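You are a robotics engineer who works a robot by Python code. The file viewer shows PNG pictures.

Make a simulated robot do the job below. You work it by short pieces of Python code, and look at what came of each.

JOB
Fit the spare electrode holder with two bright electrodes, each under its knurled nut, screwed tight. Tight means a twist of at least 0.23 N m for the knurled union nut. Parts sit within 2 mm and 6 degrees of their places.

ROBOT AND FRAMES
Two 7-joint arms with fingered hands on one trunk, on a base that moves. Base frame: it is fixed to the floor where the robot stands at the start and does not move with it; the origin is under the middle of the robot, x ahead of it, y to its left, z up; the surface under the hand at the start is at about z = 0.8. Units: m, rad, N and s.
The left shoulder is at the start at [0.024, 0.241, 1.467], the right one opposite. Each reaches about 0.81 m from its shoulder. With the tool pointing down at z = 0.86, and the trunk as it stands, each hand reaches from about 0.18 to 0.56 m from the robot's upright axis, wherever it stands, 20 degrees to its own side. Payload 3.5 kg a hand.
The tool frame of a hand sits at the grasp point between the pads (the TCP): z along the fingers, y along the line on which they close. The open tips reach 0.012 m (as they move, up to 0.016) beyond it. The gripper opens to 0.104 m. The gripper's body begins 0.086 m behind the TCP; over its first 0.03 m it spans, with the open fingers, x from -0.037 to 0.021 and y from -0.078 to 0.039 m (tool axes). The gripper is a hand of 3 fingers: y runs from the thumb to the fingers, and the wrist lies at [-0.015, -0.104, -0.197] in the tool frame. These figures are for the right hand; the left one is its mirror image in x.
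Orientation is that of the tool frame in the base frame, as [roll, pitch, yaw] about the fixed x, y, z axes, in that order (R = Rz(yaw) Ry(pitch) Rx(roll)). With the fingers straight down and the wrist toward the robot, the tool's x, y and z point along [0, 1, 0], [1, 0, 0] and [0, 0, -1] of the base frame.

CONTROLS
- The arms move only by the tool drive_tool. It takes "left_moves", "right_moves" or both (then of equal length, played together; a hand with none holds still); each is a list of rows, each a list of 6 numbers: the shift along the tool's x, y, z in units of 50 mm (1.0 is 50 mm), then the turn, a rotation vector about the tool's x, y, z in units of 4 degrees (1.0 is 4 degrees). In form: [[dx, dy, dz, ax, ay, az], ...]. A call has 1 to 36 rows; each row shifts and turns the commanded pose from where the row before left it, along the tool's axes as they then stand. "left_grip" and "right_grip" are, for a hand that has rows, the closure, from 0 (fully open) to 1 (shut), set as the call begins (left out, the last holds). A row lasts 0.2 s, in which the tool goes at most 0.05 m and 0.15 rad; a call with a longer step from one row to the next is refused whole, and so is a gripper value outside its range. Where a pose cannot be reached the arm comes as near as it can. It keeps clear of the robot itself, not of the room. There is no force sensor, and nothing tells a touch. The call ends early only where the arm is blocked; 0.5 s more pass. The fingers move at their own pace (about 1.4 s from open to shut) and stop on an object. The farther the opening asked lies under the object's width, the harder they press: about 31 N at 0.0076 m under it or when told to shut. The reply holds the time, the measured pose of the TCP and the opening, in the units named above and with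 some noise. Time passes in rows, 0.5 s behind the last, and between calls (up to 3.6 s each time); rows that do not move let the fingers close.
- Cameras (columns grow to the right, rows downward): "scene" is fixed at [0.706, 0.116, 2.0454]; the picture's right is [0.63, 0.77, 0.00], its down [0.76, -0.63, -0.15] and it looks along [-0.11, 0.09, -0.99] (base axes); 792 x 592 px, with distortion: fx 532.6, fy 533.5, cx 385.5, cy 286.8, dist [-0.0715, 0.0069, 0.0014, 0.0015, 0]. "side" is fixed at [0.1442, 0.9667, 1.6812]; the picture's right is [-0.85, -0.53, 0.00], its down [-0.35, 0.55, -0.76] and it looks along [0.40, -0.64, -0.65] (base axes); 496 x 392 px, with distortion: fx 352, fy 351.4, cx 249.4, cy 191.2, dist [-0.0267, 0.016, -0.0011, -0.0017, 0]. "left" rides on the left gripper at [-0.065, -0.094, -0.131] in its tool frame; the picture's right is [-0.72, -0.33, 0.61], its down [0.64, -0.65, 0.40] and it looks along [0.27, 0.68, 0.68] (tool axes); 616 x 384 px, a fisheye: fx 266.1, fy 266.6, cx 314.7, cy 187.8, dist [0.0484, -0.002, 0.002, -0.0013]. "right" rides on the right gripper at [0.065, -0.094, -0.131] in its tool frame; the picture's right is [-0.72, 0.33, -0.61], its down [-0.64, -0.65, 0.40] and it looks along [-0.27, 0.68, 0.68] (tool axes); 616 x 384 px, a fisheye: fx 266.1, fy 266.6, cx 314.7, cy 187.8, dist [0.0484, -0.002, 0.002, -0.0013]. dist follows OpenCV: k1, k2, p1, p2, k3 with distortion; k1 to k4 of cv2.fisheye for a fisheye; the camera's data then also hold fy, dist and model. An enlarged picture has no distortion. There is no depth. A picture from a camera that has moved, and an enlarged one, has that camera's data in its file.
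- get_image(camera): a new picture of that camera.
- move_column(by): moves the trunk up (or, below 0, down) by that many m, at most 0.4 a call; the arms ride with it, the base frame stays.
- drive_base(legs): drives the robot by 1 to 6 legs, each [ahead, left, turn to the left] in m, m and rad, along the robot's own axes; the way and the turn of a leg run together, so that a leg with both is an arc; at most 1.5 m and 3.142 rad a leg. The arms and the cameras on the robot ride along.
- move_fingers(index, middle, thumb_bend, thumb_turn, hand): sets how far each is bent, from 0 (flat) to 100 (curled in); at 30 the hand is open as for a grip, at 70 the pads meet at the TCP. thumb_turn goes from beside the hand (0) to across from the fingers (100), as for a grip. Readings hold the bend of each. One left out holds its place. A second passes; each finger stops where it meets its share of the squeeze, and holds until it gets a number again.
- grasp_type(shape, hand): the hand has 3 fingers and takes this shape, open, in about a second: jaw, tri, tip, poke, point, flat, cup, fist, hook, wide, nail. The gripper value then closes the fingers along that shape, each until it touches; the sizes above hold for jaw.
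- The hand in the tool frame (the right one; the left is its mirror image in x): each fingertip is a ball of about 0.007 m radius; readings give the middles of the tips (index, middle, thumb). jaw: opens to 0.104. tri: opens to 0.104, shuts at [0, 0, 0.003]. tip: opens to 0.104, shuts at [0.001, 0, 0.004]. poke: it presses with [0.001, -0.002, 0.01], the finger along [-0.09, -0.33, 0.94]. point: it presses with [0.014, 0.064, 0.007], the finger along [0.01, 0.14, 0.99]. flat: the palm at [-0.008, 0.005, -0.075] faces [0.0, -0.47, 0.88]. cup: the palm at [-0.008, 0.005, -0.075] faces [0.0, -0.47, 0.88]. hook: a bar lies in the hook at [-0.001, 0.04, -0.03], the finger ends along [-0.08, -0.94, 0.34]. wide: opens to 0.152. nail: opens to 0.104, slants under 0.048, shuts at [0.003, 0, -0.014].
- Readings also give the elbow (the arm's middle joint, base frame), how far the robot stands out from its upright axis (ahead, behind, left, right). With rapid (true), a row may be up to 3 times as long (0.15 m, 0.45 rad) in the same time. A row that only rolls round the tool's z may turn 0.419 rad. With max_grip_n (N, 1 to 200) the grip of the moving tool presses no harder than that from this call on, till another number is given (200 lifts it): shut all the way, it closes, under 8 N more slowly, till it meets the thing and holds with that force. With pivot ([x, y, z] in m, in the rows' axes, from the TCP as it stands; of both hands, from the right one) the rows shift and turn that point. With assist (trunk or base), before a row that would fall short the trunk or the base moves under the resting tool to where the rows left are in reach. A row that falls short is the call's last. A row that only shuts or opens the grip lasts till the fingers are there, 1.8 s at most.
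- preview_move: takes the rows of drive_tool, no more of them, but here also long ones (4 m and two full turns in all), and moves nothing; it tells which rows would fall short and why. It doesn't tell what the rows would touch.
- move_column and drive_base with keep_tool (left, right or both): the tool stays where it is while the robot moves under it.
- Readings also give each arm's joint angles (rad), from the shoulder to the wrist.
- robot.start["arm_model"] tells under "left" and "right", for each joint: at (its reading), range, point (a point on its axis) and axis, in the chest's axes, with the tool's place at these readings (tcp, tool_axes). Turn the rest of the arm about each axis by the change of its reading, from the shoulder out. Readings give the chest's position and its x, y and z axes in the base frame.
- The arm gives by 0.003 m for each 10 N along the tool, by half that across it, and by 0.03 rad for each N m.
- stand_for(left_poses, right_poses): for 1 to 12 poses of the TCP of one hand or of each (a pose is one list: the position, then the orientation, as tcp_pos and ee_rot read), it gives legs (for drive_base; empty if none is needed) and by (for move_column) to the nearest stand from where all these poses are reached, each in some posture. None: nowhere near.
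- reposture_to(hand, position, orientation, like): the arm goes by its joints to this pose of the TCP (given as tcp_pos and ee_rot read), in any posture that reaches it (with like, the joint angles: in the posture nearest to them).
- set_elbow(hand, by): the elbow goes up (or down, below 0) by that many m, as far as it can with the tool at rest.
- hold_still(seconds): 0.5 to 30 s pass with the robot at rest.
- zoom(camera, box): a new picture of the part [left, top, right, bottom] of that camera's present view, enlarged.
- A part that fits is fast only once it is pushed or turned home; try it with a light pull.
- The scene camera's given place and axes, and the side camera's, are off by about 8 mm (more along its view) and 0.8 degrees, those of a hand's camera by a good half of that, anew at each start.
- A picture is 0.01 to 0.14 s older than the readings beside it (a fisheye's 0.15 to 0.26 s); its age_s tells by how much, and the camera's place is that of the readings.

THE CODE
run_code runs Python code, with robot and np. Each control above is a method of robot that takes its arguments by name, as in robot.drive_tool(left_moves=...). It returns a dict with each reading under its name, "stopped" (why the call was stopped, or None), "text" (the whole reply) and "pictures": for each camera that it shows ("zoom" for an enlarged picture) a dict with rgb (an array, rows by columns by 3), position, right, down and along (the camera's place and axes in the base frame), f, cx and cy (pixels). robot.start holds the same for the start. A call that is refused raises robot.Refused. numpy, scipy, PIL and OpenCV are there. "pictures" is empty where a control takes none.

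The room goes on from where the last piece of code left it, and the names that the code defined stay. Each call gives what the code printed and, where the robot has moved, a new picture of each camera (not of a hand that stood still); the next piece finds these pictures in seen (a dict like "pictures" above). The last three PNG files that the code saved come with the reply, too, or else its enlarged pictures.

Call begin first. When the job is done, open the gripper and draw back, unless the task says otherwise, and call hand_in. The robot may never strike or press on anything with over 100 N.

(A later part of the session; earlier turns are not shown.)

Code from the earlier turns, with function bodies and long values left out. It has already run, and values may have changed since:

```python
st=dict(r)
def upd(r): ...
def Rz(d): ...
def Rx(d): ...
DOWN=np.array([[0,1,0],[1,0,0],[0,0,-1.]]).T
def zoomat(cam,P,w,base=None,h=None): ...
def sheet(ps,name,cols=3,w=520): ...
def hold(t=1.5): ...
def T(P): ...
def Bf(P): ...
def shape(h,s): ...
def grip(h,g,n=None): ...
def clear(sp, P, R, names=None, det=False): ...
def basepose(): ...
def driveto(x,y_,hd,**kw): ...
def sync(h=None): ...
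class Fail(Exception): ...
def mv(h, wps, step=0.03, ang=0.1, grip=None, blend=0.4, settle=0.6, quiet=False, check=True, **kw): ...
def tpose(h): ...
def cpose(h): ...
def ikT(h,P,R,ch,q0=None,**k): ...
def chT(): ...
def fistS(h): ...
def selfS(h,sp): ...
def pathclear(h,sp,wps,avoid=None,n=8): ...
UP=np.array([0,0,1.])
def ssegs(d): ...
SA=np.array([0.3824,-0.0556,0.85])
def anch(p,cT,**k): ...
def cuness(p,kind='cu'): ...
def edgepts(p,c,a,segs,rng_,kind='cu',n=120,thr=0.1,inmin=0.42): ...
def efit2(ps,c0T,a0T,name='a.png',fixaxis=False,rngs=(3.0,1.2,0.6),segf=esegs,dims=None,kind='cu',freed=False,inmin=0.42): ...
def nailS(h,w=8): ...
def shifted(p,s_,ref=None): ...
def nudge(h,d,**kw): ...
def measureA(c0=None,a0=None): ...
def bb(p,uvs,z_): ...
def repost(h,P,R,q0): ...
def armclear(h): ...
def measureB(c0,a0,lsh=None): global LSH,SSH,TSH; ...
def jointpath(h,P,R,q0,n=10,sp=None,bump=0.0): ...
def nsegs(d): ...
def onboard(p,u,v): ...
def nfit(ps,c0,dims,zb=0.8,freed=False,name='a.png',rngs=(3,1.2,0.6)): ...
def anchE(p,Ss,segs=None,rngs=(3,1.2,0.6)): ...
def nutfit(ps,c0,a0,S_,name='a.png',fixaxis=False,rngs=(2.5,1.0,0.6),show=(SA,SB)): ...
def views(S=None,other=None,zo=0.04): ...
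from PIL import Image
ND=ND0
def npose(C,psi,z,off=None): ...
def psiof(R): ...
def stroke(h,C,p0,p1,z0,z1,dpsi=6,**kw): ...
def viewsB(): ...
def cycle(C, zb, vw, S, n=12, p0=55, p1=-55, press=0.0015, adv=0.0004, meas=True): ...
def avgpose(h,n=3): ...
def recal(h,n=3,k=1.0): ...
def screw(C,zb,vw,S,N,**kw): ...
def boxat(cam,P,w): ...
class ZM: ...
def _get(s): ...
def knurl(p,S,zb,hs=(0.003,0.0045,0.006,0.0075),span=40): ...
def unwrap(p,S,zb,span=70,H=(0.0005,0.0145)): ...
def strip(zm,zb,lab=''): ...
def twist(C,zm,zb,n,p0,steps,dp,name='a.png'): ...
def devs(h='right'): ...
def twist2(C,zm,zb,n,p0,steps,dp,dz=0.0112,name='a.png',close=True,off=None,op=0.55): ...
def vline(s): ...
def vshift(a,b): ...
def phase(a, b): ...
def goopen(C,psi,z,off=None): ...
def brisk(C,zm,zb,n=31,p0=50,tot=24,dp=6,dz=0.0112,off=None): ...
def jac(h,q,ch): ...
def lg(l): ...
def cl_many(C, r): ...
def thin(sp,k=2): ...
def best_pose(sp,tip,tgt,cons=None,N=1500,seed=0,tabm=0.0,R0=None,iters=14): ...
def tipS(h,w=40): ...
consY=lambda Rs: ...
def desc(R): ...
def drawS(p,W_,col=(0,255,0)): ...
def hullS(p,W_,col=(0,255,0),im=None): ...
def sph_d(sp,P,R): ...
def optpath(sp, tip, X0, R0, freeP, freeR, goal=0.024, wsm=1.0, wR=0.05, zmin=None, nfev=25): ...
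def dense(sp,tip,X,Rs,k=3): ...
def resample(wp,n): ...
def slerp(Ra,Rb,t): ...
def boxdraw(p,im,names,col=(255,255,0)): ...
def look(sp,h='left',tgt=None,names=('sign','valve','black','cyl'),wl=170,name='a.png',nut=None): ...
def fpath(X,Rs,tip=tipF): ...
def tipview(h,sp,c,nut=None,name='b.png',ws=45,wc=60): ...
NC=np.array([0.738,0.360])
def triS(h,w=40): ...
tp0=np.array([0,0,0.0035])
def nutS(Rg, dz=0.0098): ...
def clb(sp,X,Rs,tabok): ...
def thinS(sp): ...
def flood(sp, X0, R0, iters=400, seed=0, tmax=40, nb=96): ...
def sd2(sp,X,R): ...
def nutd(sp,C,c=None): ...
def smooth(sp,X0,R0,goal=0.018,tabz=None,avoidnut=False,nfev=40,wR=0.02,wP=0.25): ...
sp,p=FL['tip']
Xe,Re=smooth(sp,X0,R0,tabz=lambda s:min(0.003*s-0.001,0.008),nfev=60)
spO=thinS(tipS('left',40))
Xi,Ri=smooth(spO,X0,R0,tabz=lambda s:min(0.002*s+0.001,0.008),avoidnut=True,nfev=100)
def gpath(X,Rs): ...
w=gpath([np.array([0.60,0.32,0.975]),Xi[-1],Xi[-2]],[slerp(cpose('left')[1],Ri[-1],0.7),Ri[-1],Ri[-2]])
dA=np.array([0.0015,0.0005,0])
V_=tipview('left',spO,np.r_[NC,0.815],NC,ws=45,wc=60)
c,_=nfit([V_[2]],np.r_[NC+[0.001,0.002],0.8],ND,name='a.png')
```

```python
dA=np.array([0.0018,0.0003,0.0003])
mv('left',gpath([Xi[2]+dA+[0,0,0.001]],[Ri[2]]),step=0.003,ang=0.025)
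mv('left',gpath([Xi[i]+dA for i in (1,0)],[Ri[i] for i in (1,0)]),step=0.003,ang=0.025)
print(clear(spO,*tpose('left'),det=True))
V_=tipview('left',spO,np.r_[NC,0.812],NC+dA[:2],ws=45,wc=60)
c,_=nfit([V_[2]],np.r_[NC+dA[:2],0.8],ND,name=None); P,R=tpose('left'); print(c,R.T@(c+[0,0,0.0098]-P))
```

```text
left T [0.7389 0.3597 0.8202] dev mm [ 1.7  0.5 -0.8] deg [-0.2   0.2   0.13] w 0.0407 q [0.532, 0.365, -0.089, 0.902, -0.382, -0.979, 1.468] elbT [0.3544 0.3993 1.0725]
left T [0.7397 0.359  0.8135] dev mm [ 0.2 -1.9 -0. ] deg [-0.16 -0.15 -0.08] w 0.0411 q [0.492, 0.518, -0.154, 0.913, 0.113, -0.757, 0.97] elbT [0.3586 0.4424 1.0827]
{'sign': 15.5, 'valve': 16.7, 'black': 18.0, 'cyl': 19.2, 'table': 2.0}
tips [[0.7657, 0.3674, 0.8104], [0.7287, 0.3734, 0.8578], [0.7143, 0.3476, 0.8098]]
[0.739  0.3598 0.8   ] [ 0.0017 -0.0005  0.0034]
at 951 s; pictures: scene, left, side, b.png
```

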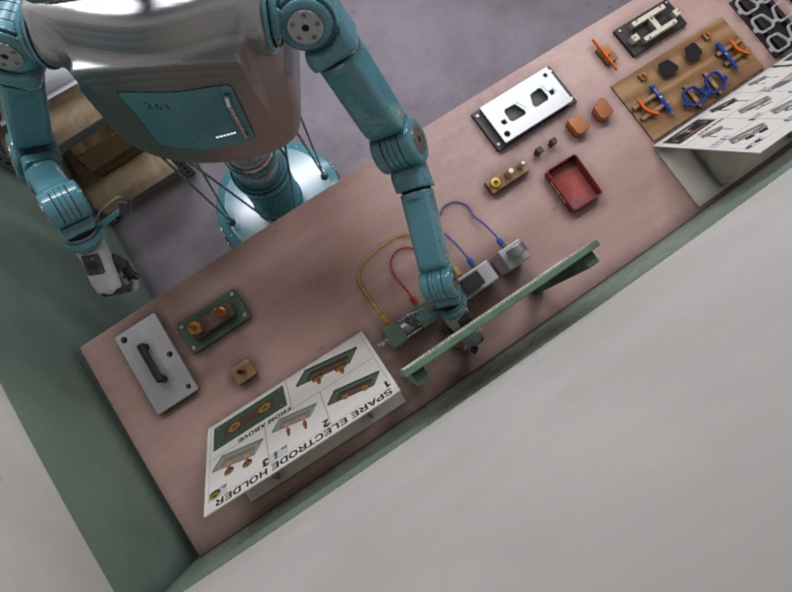

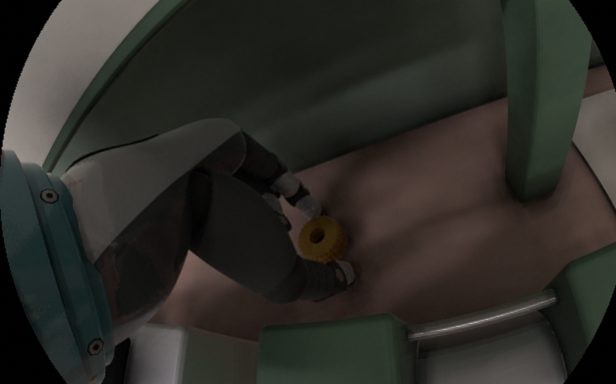

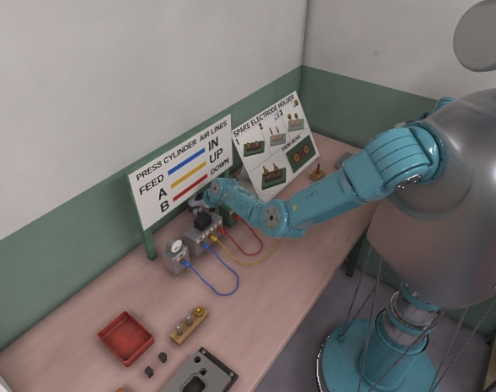

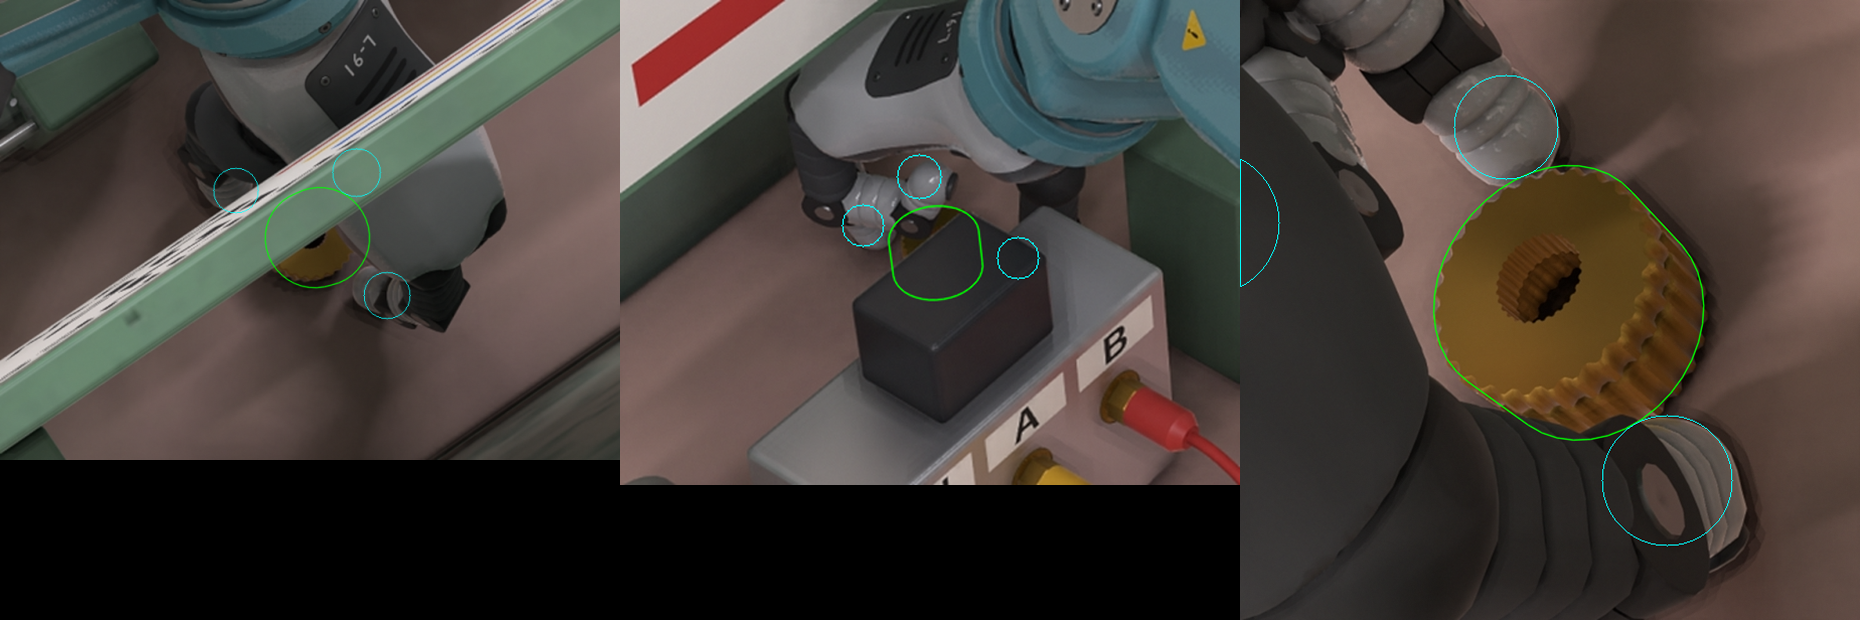

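```python
P,R=cpose('left'); mv('left',[(P+R@np.array([0.0012,0,0])+[0,0,-0.0008],R)],step=0.002,blend=0)
grip('left',1.0,9); hold(1.0)
print(st['left_width'],st['left_fingertips'],st['left_bend'])
V_=tipview('left',spO,np.r_[NC,0.812],NC+dA[:2],ws=45,wc=60)
```

```text
left T [0.7405 0.3605 0.8131] dev mm [ 1.4 -0.7  0.6] deg [-0.2  -0.13  0.07] w 0.0425 q [0.492, 0.52, -0.152, 0.911, 0.115, -0.756, 0.969] elbT [0.3597 0.443  1.0851]
0.0222 [[0.0001, 0.0158, 0.0045], [0.0099, -0.004, -0.06], [0.0007, -0.023, 0.0029]] [63.0, 100.0, 59.0, 100.0]
tips [[0.7542, 0.3658, 0.8098], [0.7261, 0.3783, 0.8706], [0.7175, 0.3533, 0.8098]]
at 955 s; pictures: scene, left, side, b.png
```

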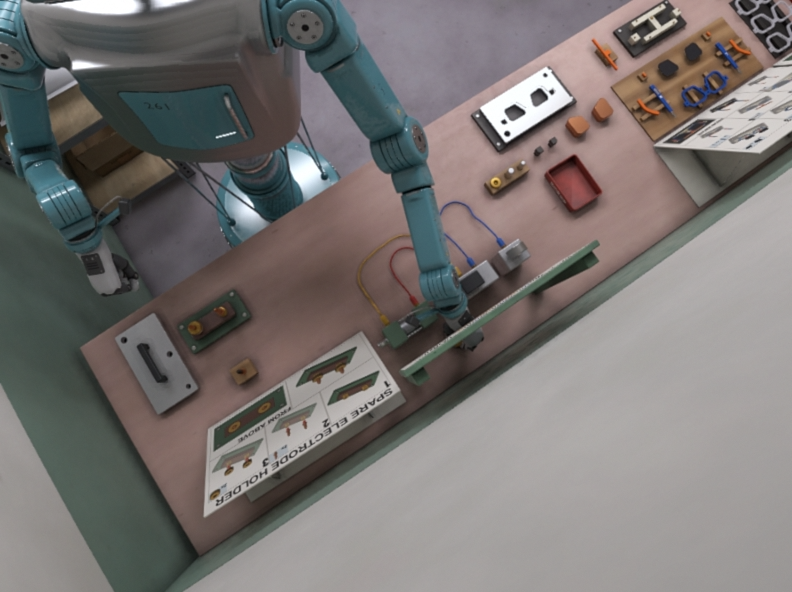

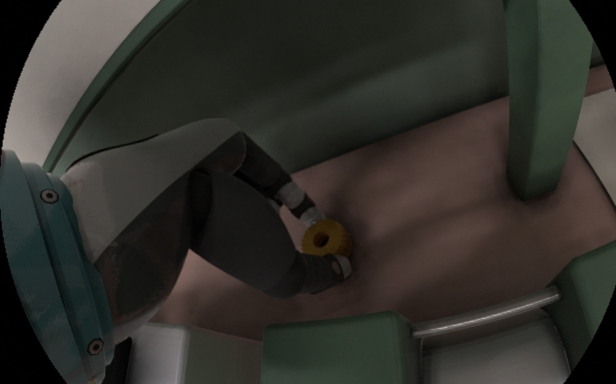

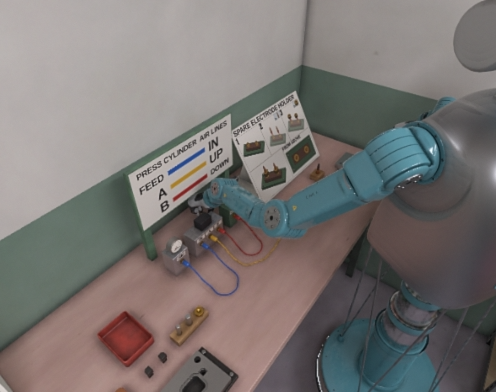

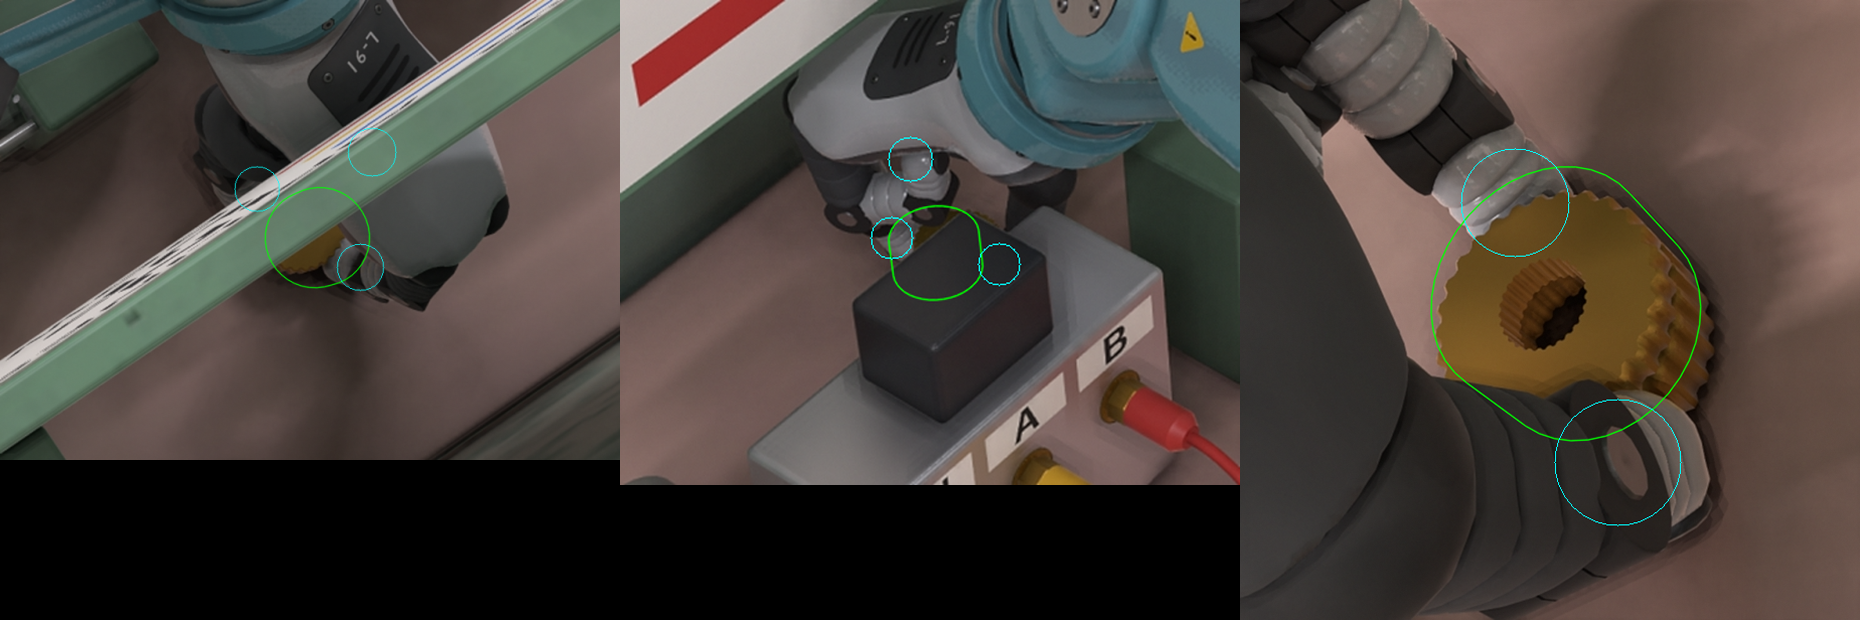

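```python
dE=np.array([0.0012,0.0008,0.0005])
mv('left',gpath([Xe[1]+dE+[0.001,0.001,0.0015]],[Re[1]]),step=0.002,ang=0.02)
mv('left',gpath([Xe[2]+dE+[0,0,0.001]],[Re[2]]),step=0.003,ang=0.025)
print(st['left_width'],st['left_fingertips'],clear(sp,*tpose('left'),det=True))
z_=zoomat('left',Bf(tpose('left')[0]),130); Image.fromarray(z_['rgb']).save('a.png')
```

```text
left T [0.7386 0.3617 0.8169] dev mm [ 1.8  0.7 -2. ] deg [ 0.01 -0.22  0.12] w 0.0222 q [0.461, 0.497, -0.113, 0.969, 0.019, -0.799, 1.094] elbT [0.3534 0.4435 1.0757]
left T [0.7394 0.3702 0.8253] dev mm [-0.4 -1.   0. ] deg [ 0.04  0.07 -0.12] w 0.0226 q [0.476, 0.382, -0.08, 0.97, -0.424, -0.96, 1.51] elbT [0.3472 0.411  1.0637]
0.0226 [[-0.0002, 0.0163, 0.0034], [0.0091, -0.0025, -0.0557], [-0.0008, -0.0227, 0.003]] {'sign': 14.5, 'valve': 18.1, 'cyl': 19.8, 'table': 9.6}
at 960 s; pictures: scene, left, side, a.png
```

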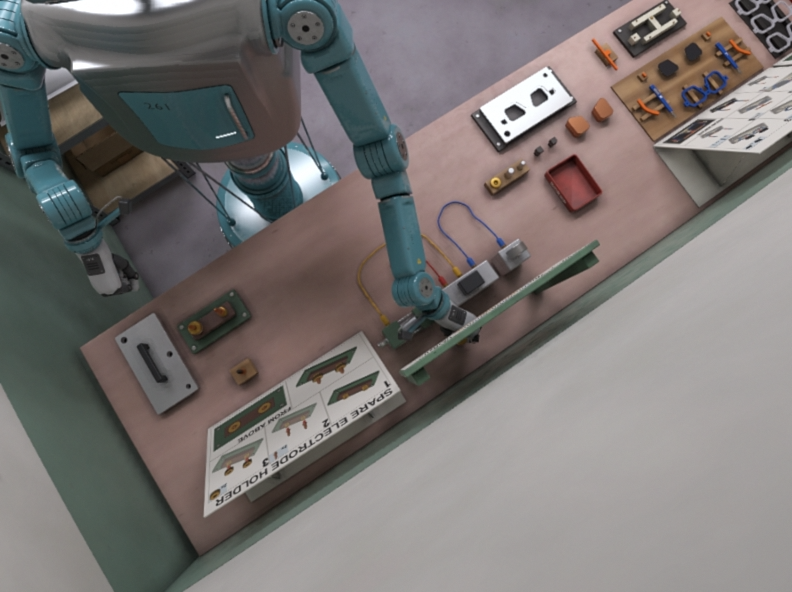

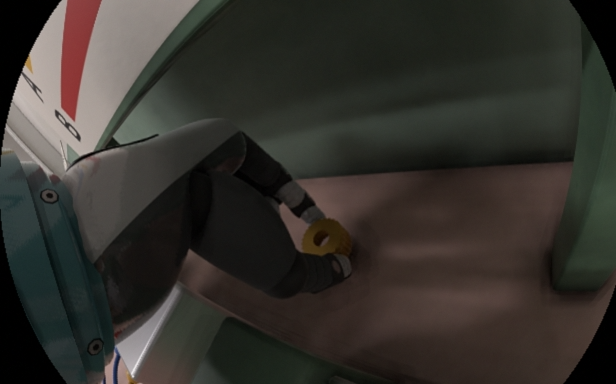

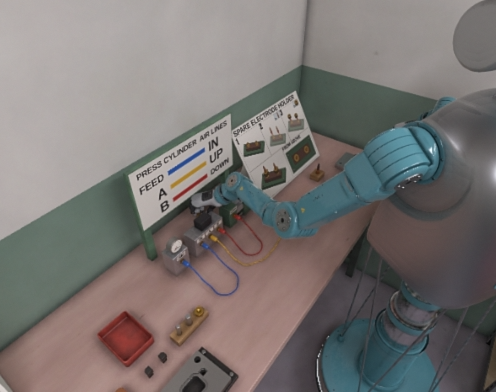

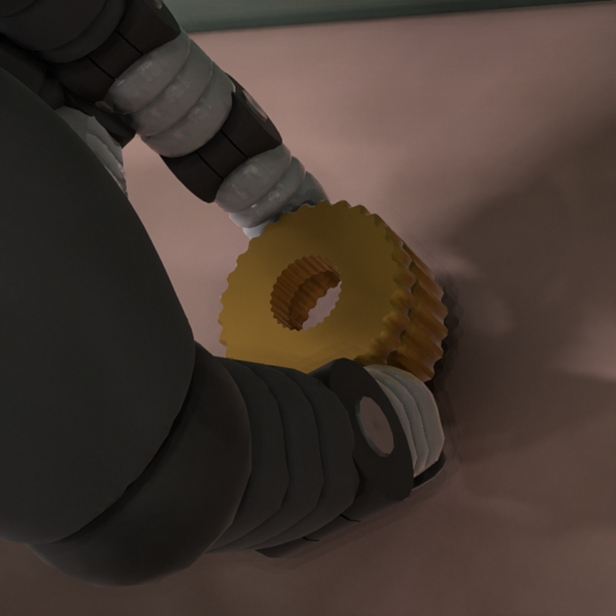

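```python
def chk():
    print(st['left_width'],st['left_fingertips'],clear(sp,*tpose('left'),det=True))
    if not 0.018<st['left_width']<0.027: raise Fail('grip changed')
    return zoomat('left',Bf(tpose('left')[0]),130)['rgb']
ims=[]
mv('left',gpath([Xe[i]+dE for i in (3,4,5)],[Re[i] for i in (3,4,5)]),step=0.004,ang=0.03); ims.append(chk())
mv('left',gpath([Xe[i]+dE for i in (6,7,8)],[Re[i] for i in (6,7,8)]),step=0.005,ang=0.035); ims.append(chk())
mv('left',gpath([Xe[i]+dE for i in (9,10,11)],[Re[i] for i in (9,10,11)]),step=0.007,ang=0.04); ims.append(chk())
sheet(ims,'a.png',cols=3,w=500)
```

```text
left T [0.7344 0.3579 0.8634] dev mm [0.9 0.5 0.4] deg [-0.06  0.23  0.08] w 0.0223 q [0.45, 0.209, -0.002, 1.018, -0.89, -1.127, 2.389] elbT [0.3213 0.3735 1.0481]
0.0223 [[-0.0002, 0.0163, 0.0034], [0.0091, -0.0025, -0.0557], [-0.0002, -0.0235, 0.0033]] {'sign': 16.0, 'valve': 19.0, 'black': 19.7, 'cyl': 19.4}
left T [0.686  0.3406 0.9193] dev mm [-1.5  0.2  0.7] deg [-0.    0.    0.16] w 0.0223 q [0.154, 0.237, -0.054, 1.506, -0.935, -1.127, 2.433] elbT [0.2521 0.4213 1.0223]
0.0223 [[-0.0002, 0.0163, 0.0034], [0.0091, -0.0025, -0.0557], [0.0, -0.0224, 0.0031]] {'sign': 21.8, 'cyl': 22.4}
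left T [0.6279 0.3321 0.9663] dev mm [-0.3  0.1 -0.6] deg [-0.06  0.06 -0.24] w 0.0223 q [-0.168, 0.394, -0.126, 1.819, -1.138, -0.96, 2.548] elbT [0.1941 0.5045 1.0342]
0.0223 [[-0.0002, 0.0163, 0.0034], [0.0091, -0.0025, -0.0557], [0.0, -0.0224, 0.0031]] {}
at 975 s; pictures: scene, left, side, a.png
```

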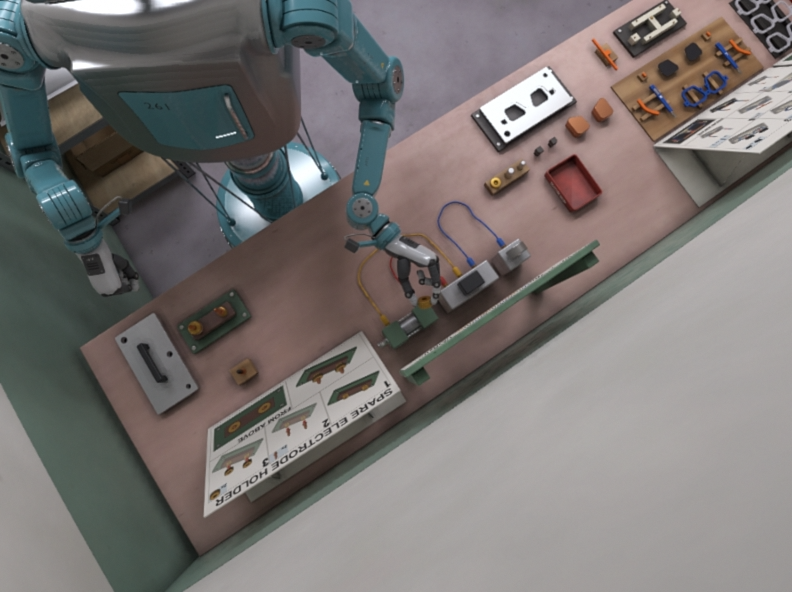

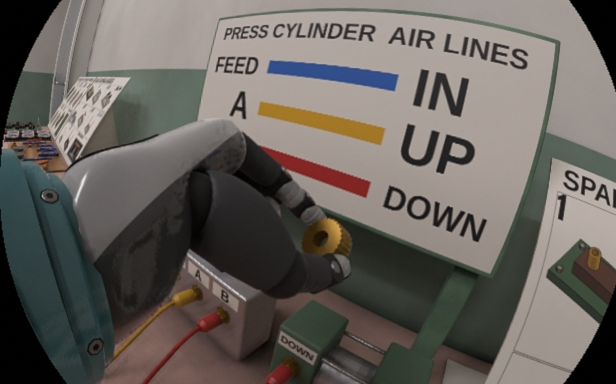

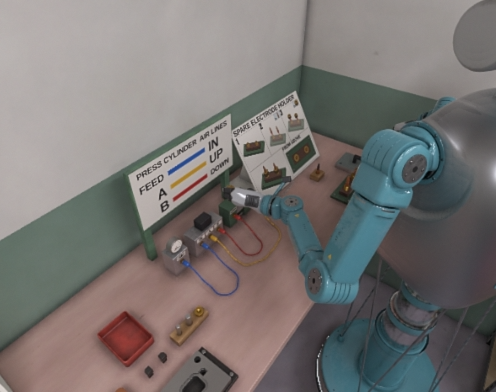

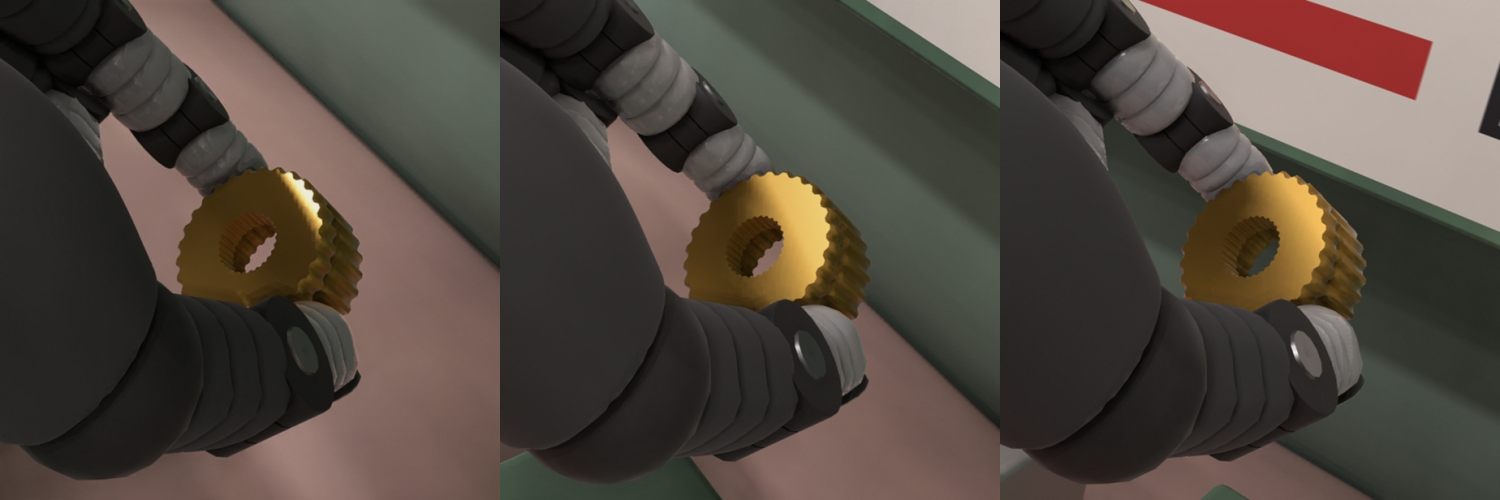

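```python
Rl=Rz(-30)@Re[0]; ND1=np.array([0.44,0.07])
w=gpath([np.array([0.58,0.28,0.965]),np.array([0.52,0.20,0.94]),np.r_[ND1,0.87],np.r_[ND1,0.828]],[slerp(Re[-1],Rl,0.35),slerp(Re[-1],Rl,0.85),Rl,Rl])
print(pathclear('left',sp,w,n=4,avoid=selfS('right',fistS('right'))))
mv('left',w,step=0.012,ang=0.06)
im=chk()
P,R=tpose('left')
V=[zoomat('left',Bf(P),130)]
for cam,w_ in (('right',70),('side',40),('scene',50)):
    p=zoomat(cam,Bf(P),w_)
    if p is not None: V.append(p)
cH,aH=nutfit(V[:2],P+R@np.array([0,-0.0035,0.0035])-[0,0,0.0095],UP,np.r_[ND1,0.8],show=())
sheet([p['rgb'] for p in V],'b.png',cols=4,w=450)
```

```text
[66, 68, 72, 78, 79, 77, 75, 77, 87, 93, 76, 59, 48, 38, 27, 17]
left T [0.4388 0.0737 0.8306] dev mm [-1.2  3.1 -0.8] deg [-0.04 -0.37  0.06] w 0.0218 q [0.255, 0.321, -0.822, 1.74, -0.244, -1.253, 1.339] elbT [0.2707 0.4104 1.0263]
0.0218 [[-0.0002, 0.0163, 0.0034], [0.0091, -0.0025, -0.0557], [0.0, -0.0224, 0.0031]] {'table': 16.1}
nut bottom mm [-4.69  3.32 19.68] top [-5.62  2.04 34.09] tilt [-3.66 -5.04] 0.23
at 984 s; pictures: scene, left, side, a.png, b.png
```

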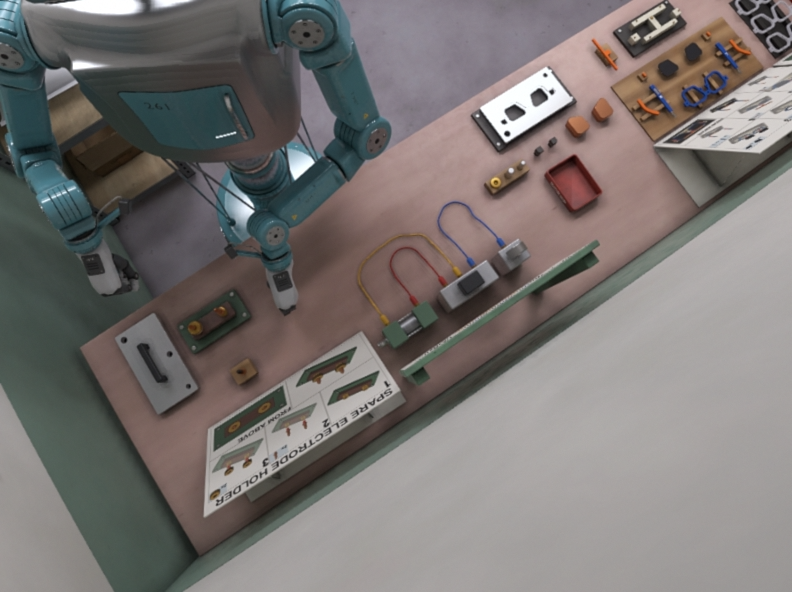

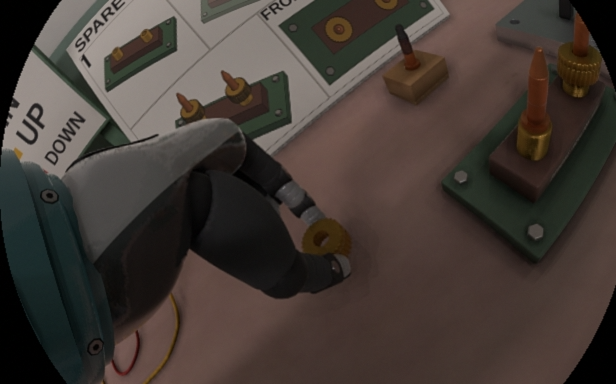

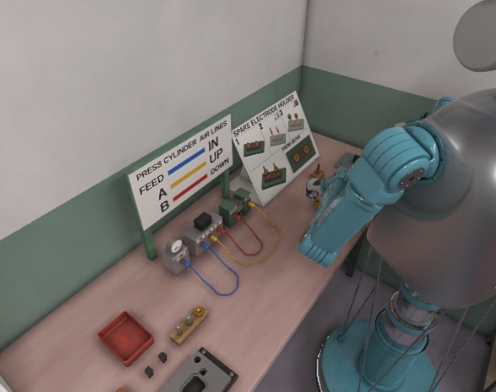

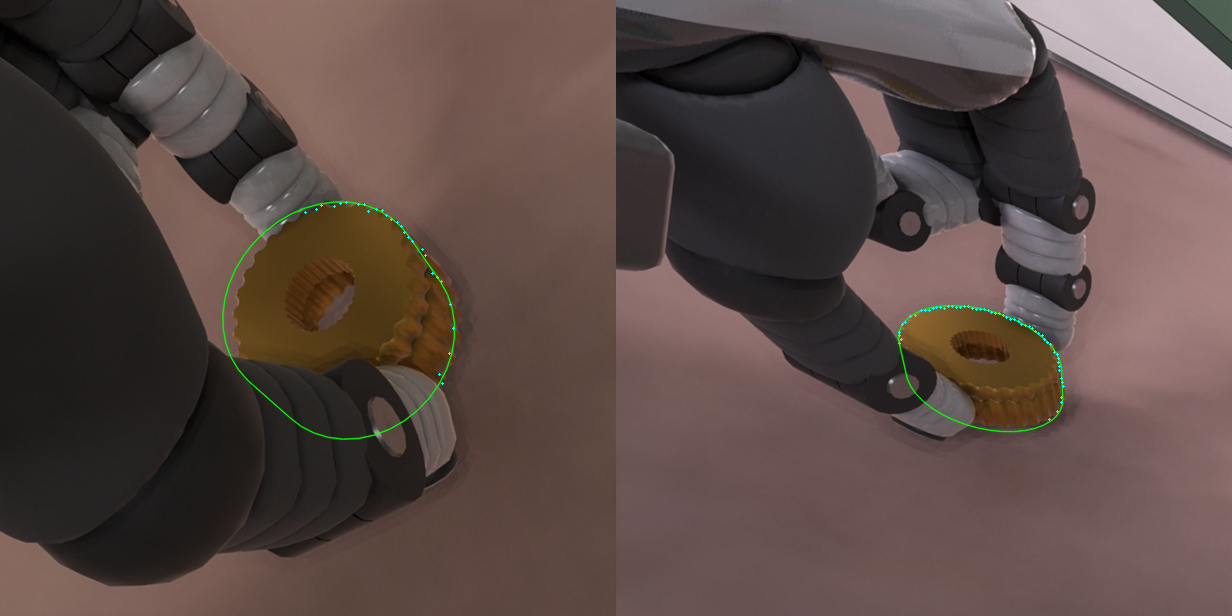

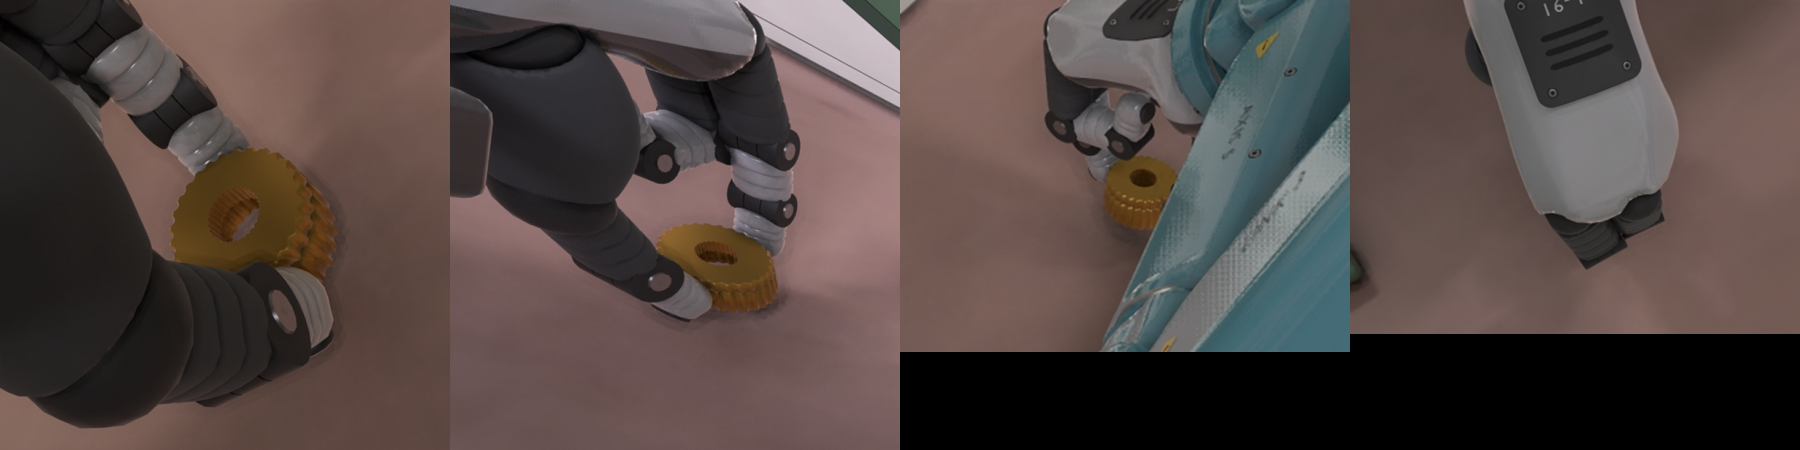

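```python
mv('left',gpath([np.r_[ND1,0.8135]],[Rl]),step=0.004)
mv('left',gpath([np.r_[ND1,0.8092]],[Rl]),step=0.0015,blend=0)
grip('left',0.5); hold(0.5)
mv('left',gpath([np.r_[ND1,0.86]],[Rl]),step=0.006)
V=[zoomat('left',Bf(np.r_[ND1,0.807]),90),zoomat('right',Bf(np.r_[ND1,0.807]),60)]
cN1,_=nfit(V,np.r_[ND1+[-0.004,0.001],0.8],ND); print(cN1)
```

```text
left T [0.4405 0.0718 0.8176] dev mm [0.6 1.2 0.7] deg [0.33 0.02 0.1 ] w 0.0218 q [0.267, 0.316, -0.845, 1.684, -0.244, -1.218, 1.367] elbT [0.2742 0.4103 1.0284]
left T [0.4408 0.0715 0.8132] dev mm [0.8 0.8 0.6] deg [0.22 0.09 0.08] w 0.0226 q [0.269, 0.311, -0.845, 1.667, -0.248, -1.208, 1.368] elbT [0.2731 0.408  1.0276]
left T [0.44   0.0709 0.8626] dev mm [ 0.   0.3 -0.8] deg [-0.03 -0.03 -0.06] w 0.0523 q [0.279, 0.33, -0.81, 1.838, -0.202, -1.354, 1.299] elbT [0.2788 0.4111 1.0279]
[0.4387 0.0712 0.8   ]
at 993 s; pictures: scene, left, side, a.png
```

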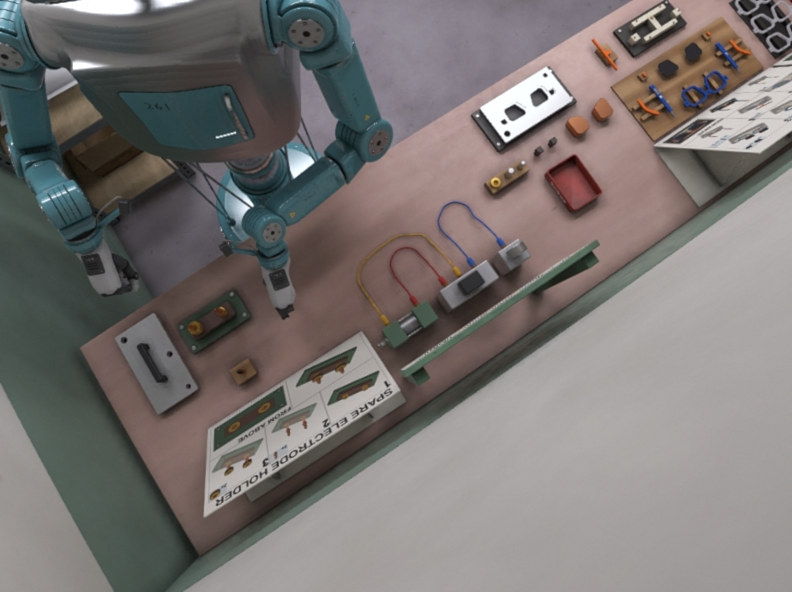

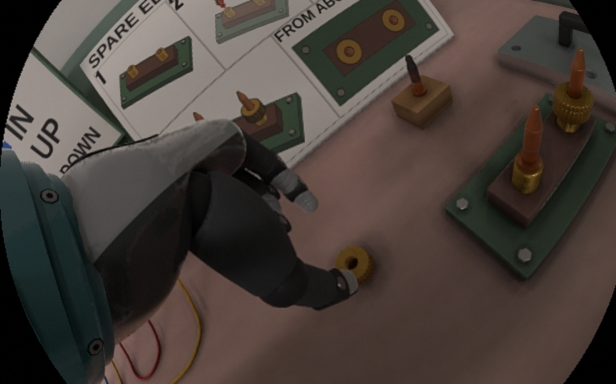

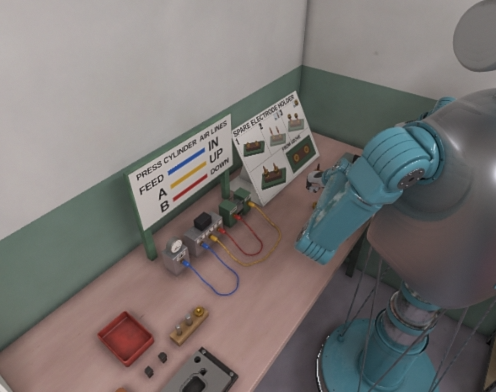

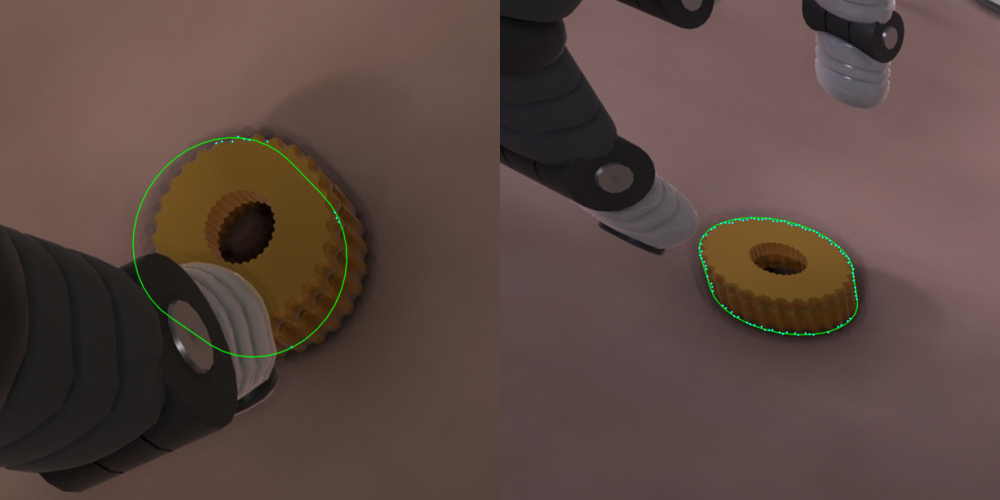

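```python
mv('left',[(np.array([0.45,0.14,0.98]),Rz(-25)@DOWN)],step=0.02)
shape('left','fist')
r=upd(robot.drive_base(legs=[[0,0,float(np.radians(30.8))]])); hold(0.5); print(basepose())
driveto(-0.0705,0.29,0); sync()
for h in ('left','right'): print(h,tpose(h)[0],st[h+'_joint angles'],T(st[h+'_elbow']))
print(chT()[0])
for S_,ps in ((np.r_[cN1[:2],0.813],(10,30,50)),(SA+[0,0,0.005],(-55,0,55))):
    for psi in ps:
        q,e,pts=ikT('right',S_,Rz(psi)@DOWN,chT(),q0=[0.25,0.5,-0.1,1.5,0.5+psi/70,-1.2,-psi/55]); print(psi,np.round(q,2),round(e,4))
```

```text
left T [0.4484 0.1394 0.9787] dev mm [-1.6 -0.6 -1.3] deg [-0.12  0.02 -0.18] w 0.0523 q [0.414, 0.569, -0.707, 2.251, 0.173, -1.695, 0.949] elbT [0.3363 0.4545 1.0705]
[0.0126 0.2029 0.1374]
base [-0.0725  0.287   0.0228] [] [0.453, 0.24, 0.461, 0.436]
left [0.3357 0.4576 0.9778] [0.414, 0.569, -0.707, 2.251, 0.171, -1.693, 0.949] [0.0756 0.6726 1.0689]
right [0.3269 0.1096 0.9988] [0.288, 0.468, -0.464, 2.323, 0.234, -1.702, 0.586] [ 0.0534 -0.0788  1.049 ]
[-0.0531  0.2864  1.311 ]
10 [ 0.29  0.2  -0.22  1.42  0.23 -0.96  0.02] 0.0
30 [ 0.36  0.27 -0.23  1.33  0.59 -0.97 -0.45] 0.0
50 [ 0.47  0.32 -0.29  1.16  0.9  -1.05 -0.89] 0.0
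-55 [ 0.2   0.25 -0.16  1.68 -0.31 -1.49  1.11] 0.0
0 [ 0.07  0.45 -0.02  1.73  0.39 -1.07  0.1 ] 0.0
55 [ 0.31  0.62 -0.13  1.35  1.19 -1.23 -1.09] 0.0
at 1002 s; pictures: scene, right, left, side
```

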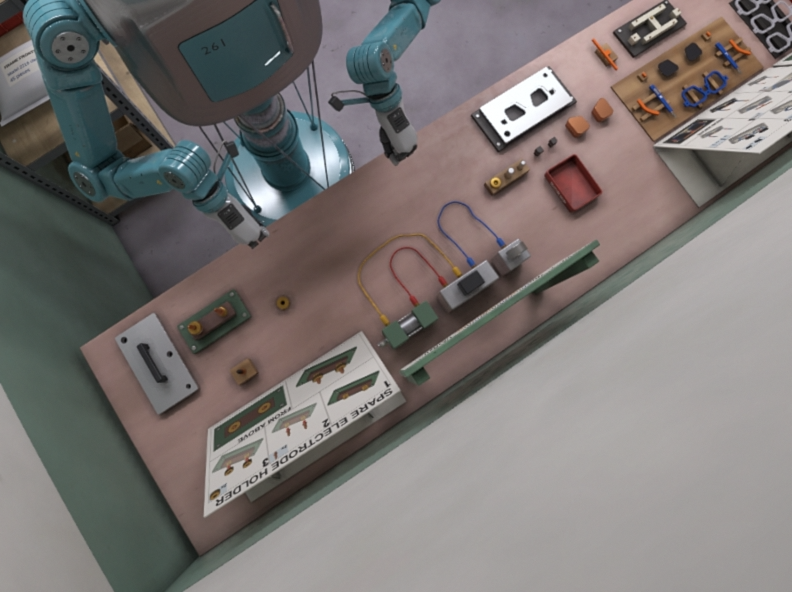

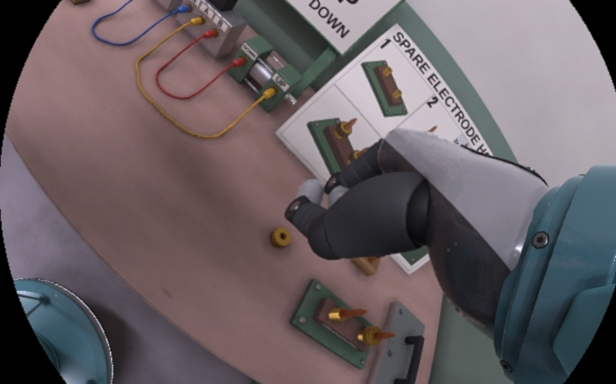

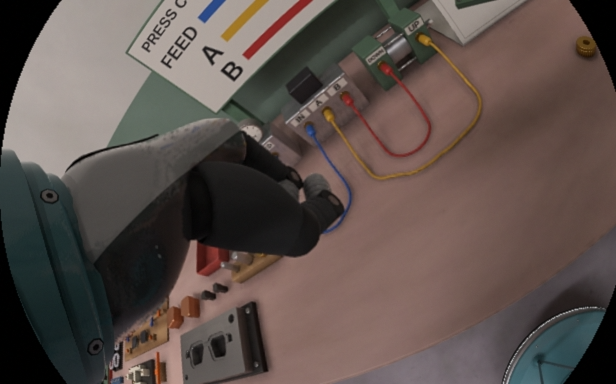

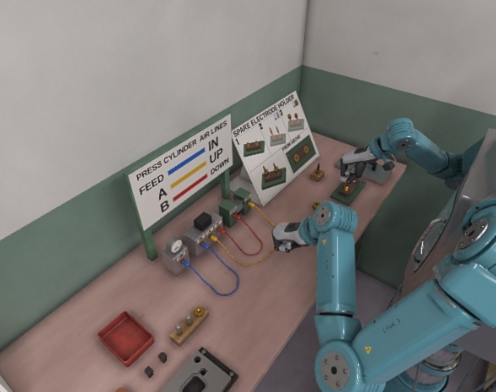

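```python
shape('right','tri'); grip('right',0.5,12)
spR=triS('right',52)
w=[(np.r_[cN1[:2]+[-0.02,0],0.93],Rz(10)@DOWN),(np.r_[cN1[:2],0.865],Rz(10)@DOWN)]
print(pathclear('right',spR,w,n=4)); mv('right',w,step=0.02)
V=[zoomat('right',Bf(cN1+[0,0,0.007]),80),shifted(zoomat('side',Bf(cN1+[0,0,0.007]),36),SSH)]
for p in V: print(nfit([p],cN1,ND,name=None)[0])
cN1,_=nfit(V[:1],cN1,ND); print(cN1)
```

```text
[156, 142, 125, 110, 102, 86, 70, 53]
right T [0.4388 0.0698 0.8643] dev mm [ 0.1 -1.4 -0.7] deg [0.1  0.11 0.  ] w 0.0515 q [0.382, 0.428, -0.466, 1.587, 0.349, -1.068, 0.291] elbT [ 0.0785 -0.067   1.0528]
[0.4368 0.0698 0.8   ]
[0.4369 0.0689 0.8   ]
[0.4368 0.0698 0.8   ]
at 1008 s; pictures: scene, right, side, a.png
```

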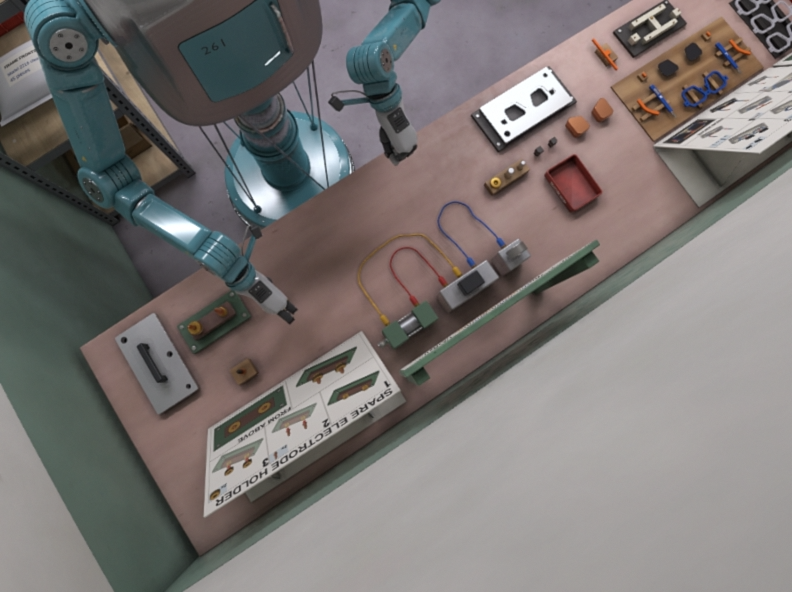

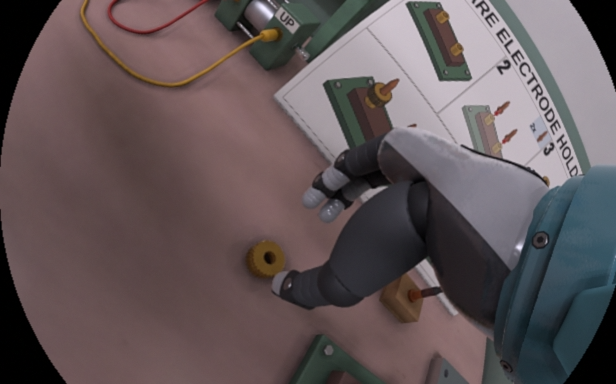

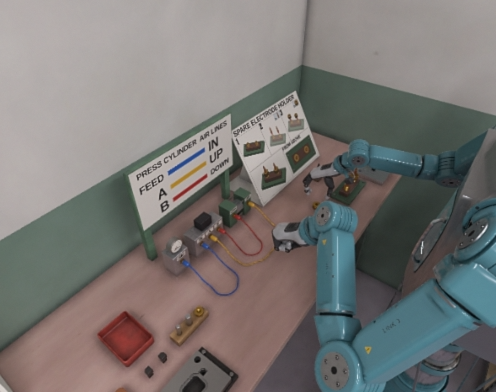

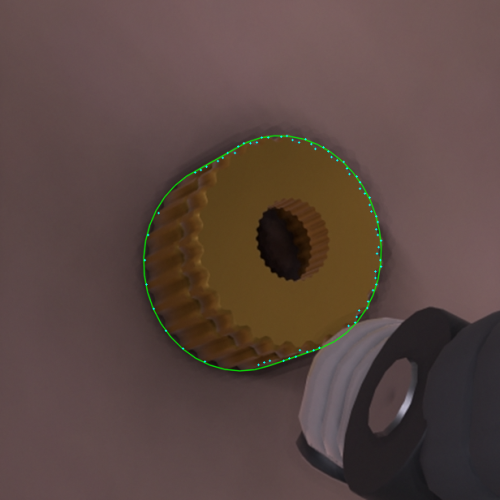

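```python
mv('right',[npose(cN1,10,0.83,np.array([0.001,-0.001,0]))],step=0.008)
mv('right',[npose(cN1,10,0.8128,np.array([0.001,-0.001,0]))],step=0.004)
p=zoomat('right',Bf(cN1+[0,0,0.007]),100); c,_=nfit([p],cN1,ND,name=None); P,R=tpose('right'); print(R.T@(c-P))
assert np.abs((R.T@(c-P))[:2]).max()<0.004
grip('right',1.0,12); hold(1.0); print(st['right_width'],st['right_fingertips'])
nudge('right',[0,0,25],step=0.005)
print(st['right_width'],st['right_fingertips'])
P,R=tpose('right')
V=[zoomat('right',Bf(P),110),shifted(zoomat('side',Bf(P),36),SSH)]
cN,aN=nutfit(V,P+R@np.array([0.0015,-0.001,0.012]),UP,P,show=())
```

```text
right T [0.4388 0.0691 0.8312] dev mm [0.8 0.1 1.2] deg [0.1  0.11 0.  ] w 0.0515 q [0.365, 0.403, -0.478, 1.484, 0.328, -0.963, 0.274] elbT [ 0.077  -0.0607  1.0495]
right T [0.4381 0.0688 0.8126] dev mm [ 0.1 -0.2 -0.2] deg [0.1  0.11 0.  ] w 0.0515 q [0.361, 0.389, -0.485, 1.424, 0.323, -0.906, 0.264] elbT [ 0.0759 -0.0573  1.0461]
[ 0.0019 -0.0007  0.0126]
0.0189 [[0.0102, 0.0142, 0.0046], [-0.008, 0.0154, 0.0037], [0.0002, -0.021, 0.0034]]
right T [0.4369 0.0681 0.8388] dev mm [-1.1 -0.8  1.1] deg [0.06 0.07 0.  ] w 0.0187 q [0.361, 0.412, -0.473, 1.52, 0.332, -0.991, 0.279] elbT [ 0.0746 -0.0624  1.0474]
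0.0187 [[0.0089, 0.0143, 0.0035], [-0.009, 0.0148, 0.0022], [0.001, -0.0201, 0.0028]]
nut bottom mm [ -1.44   1.28 -12.18] top [-1.85  1.39  2.31] tilt [-1.62  0.44] 0.2
at 1017 s; pictures: scene, right, side, a.png
```

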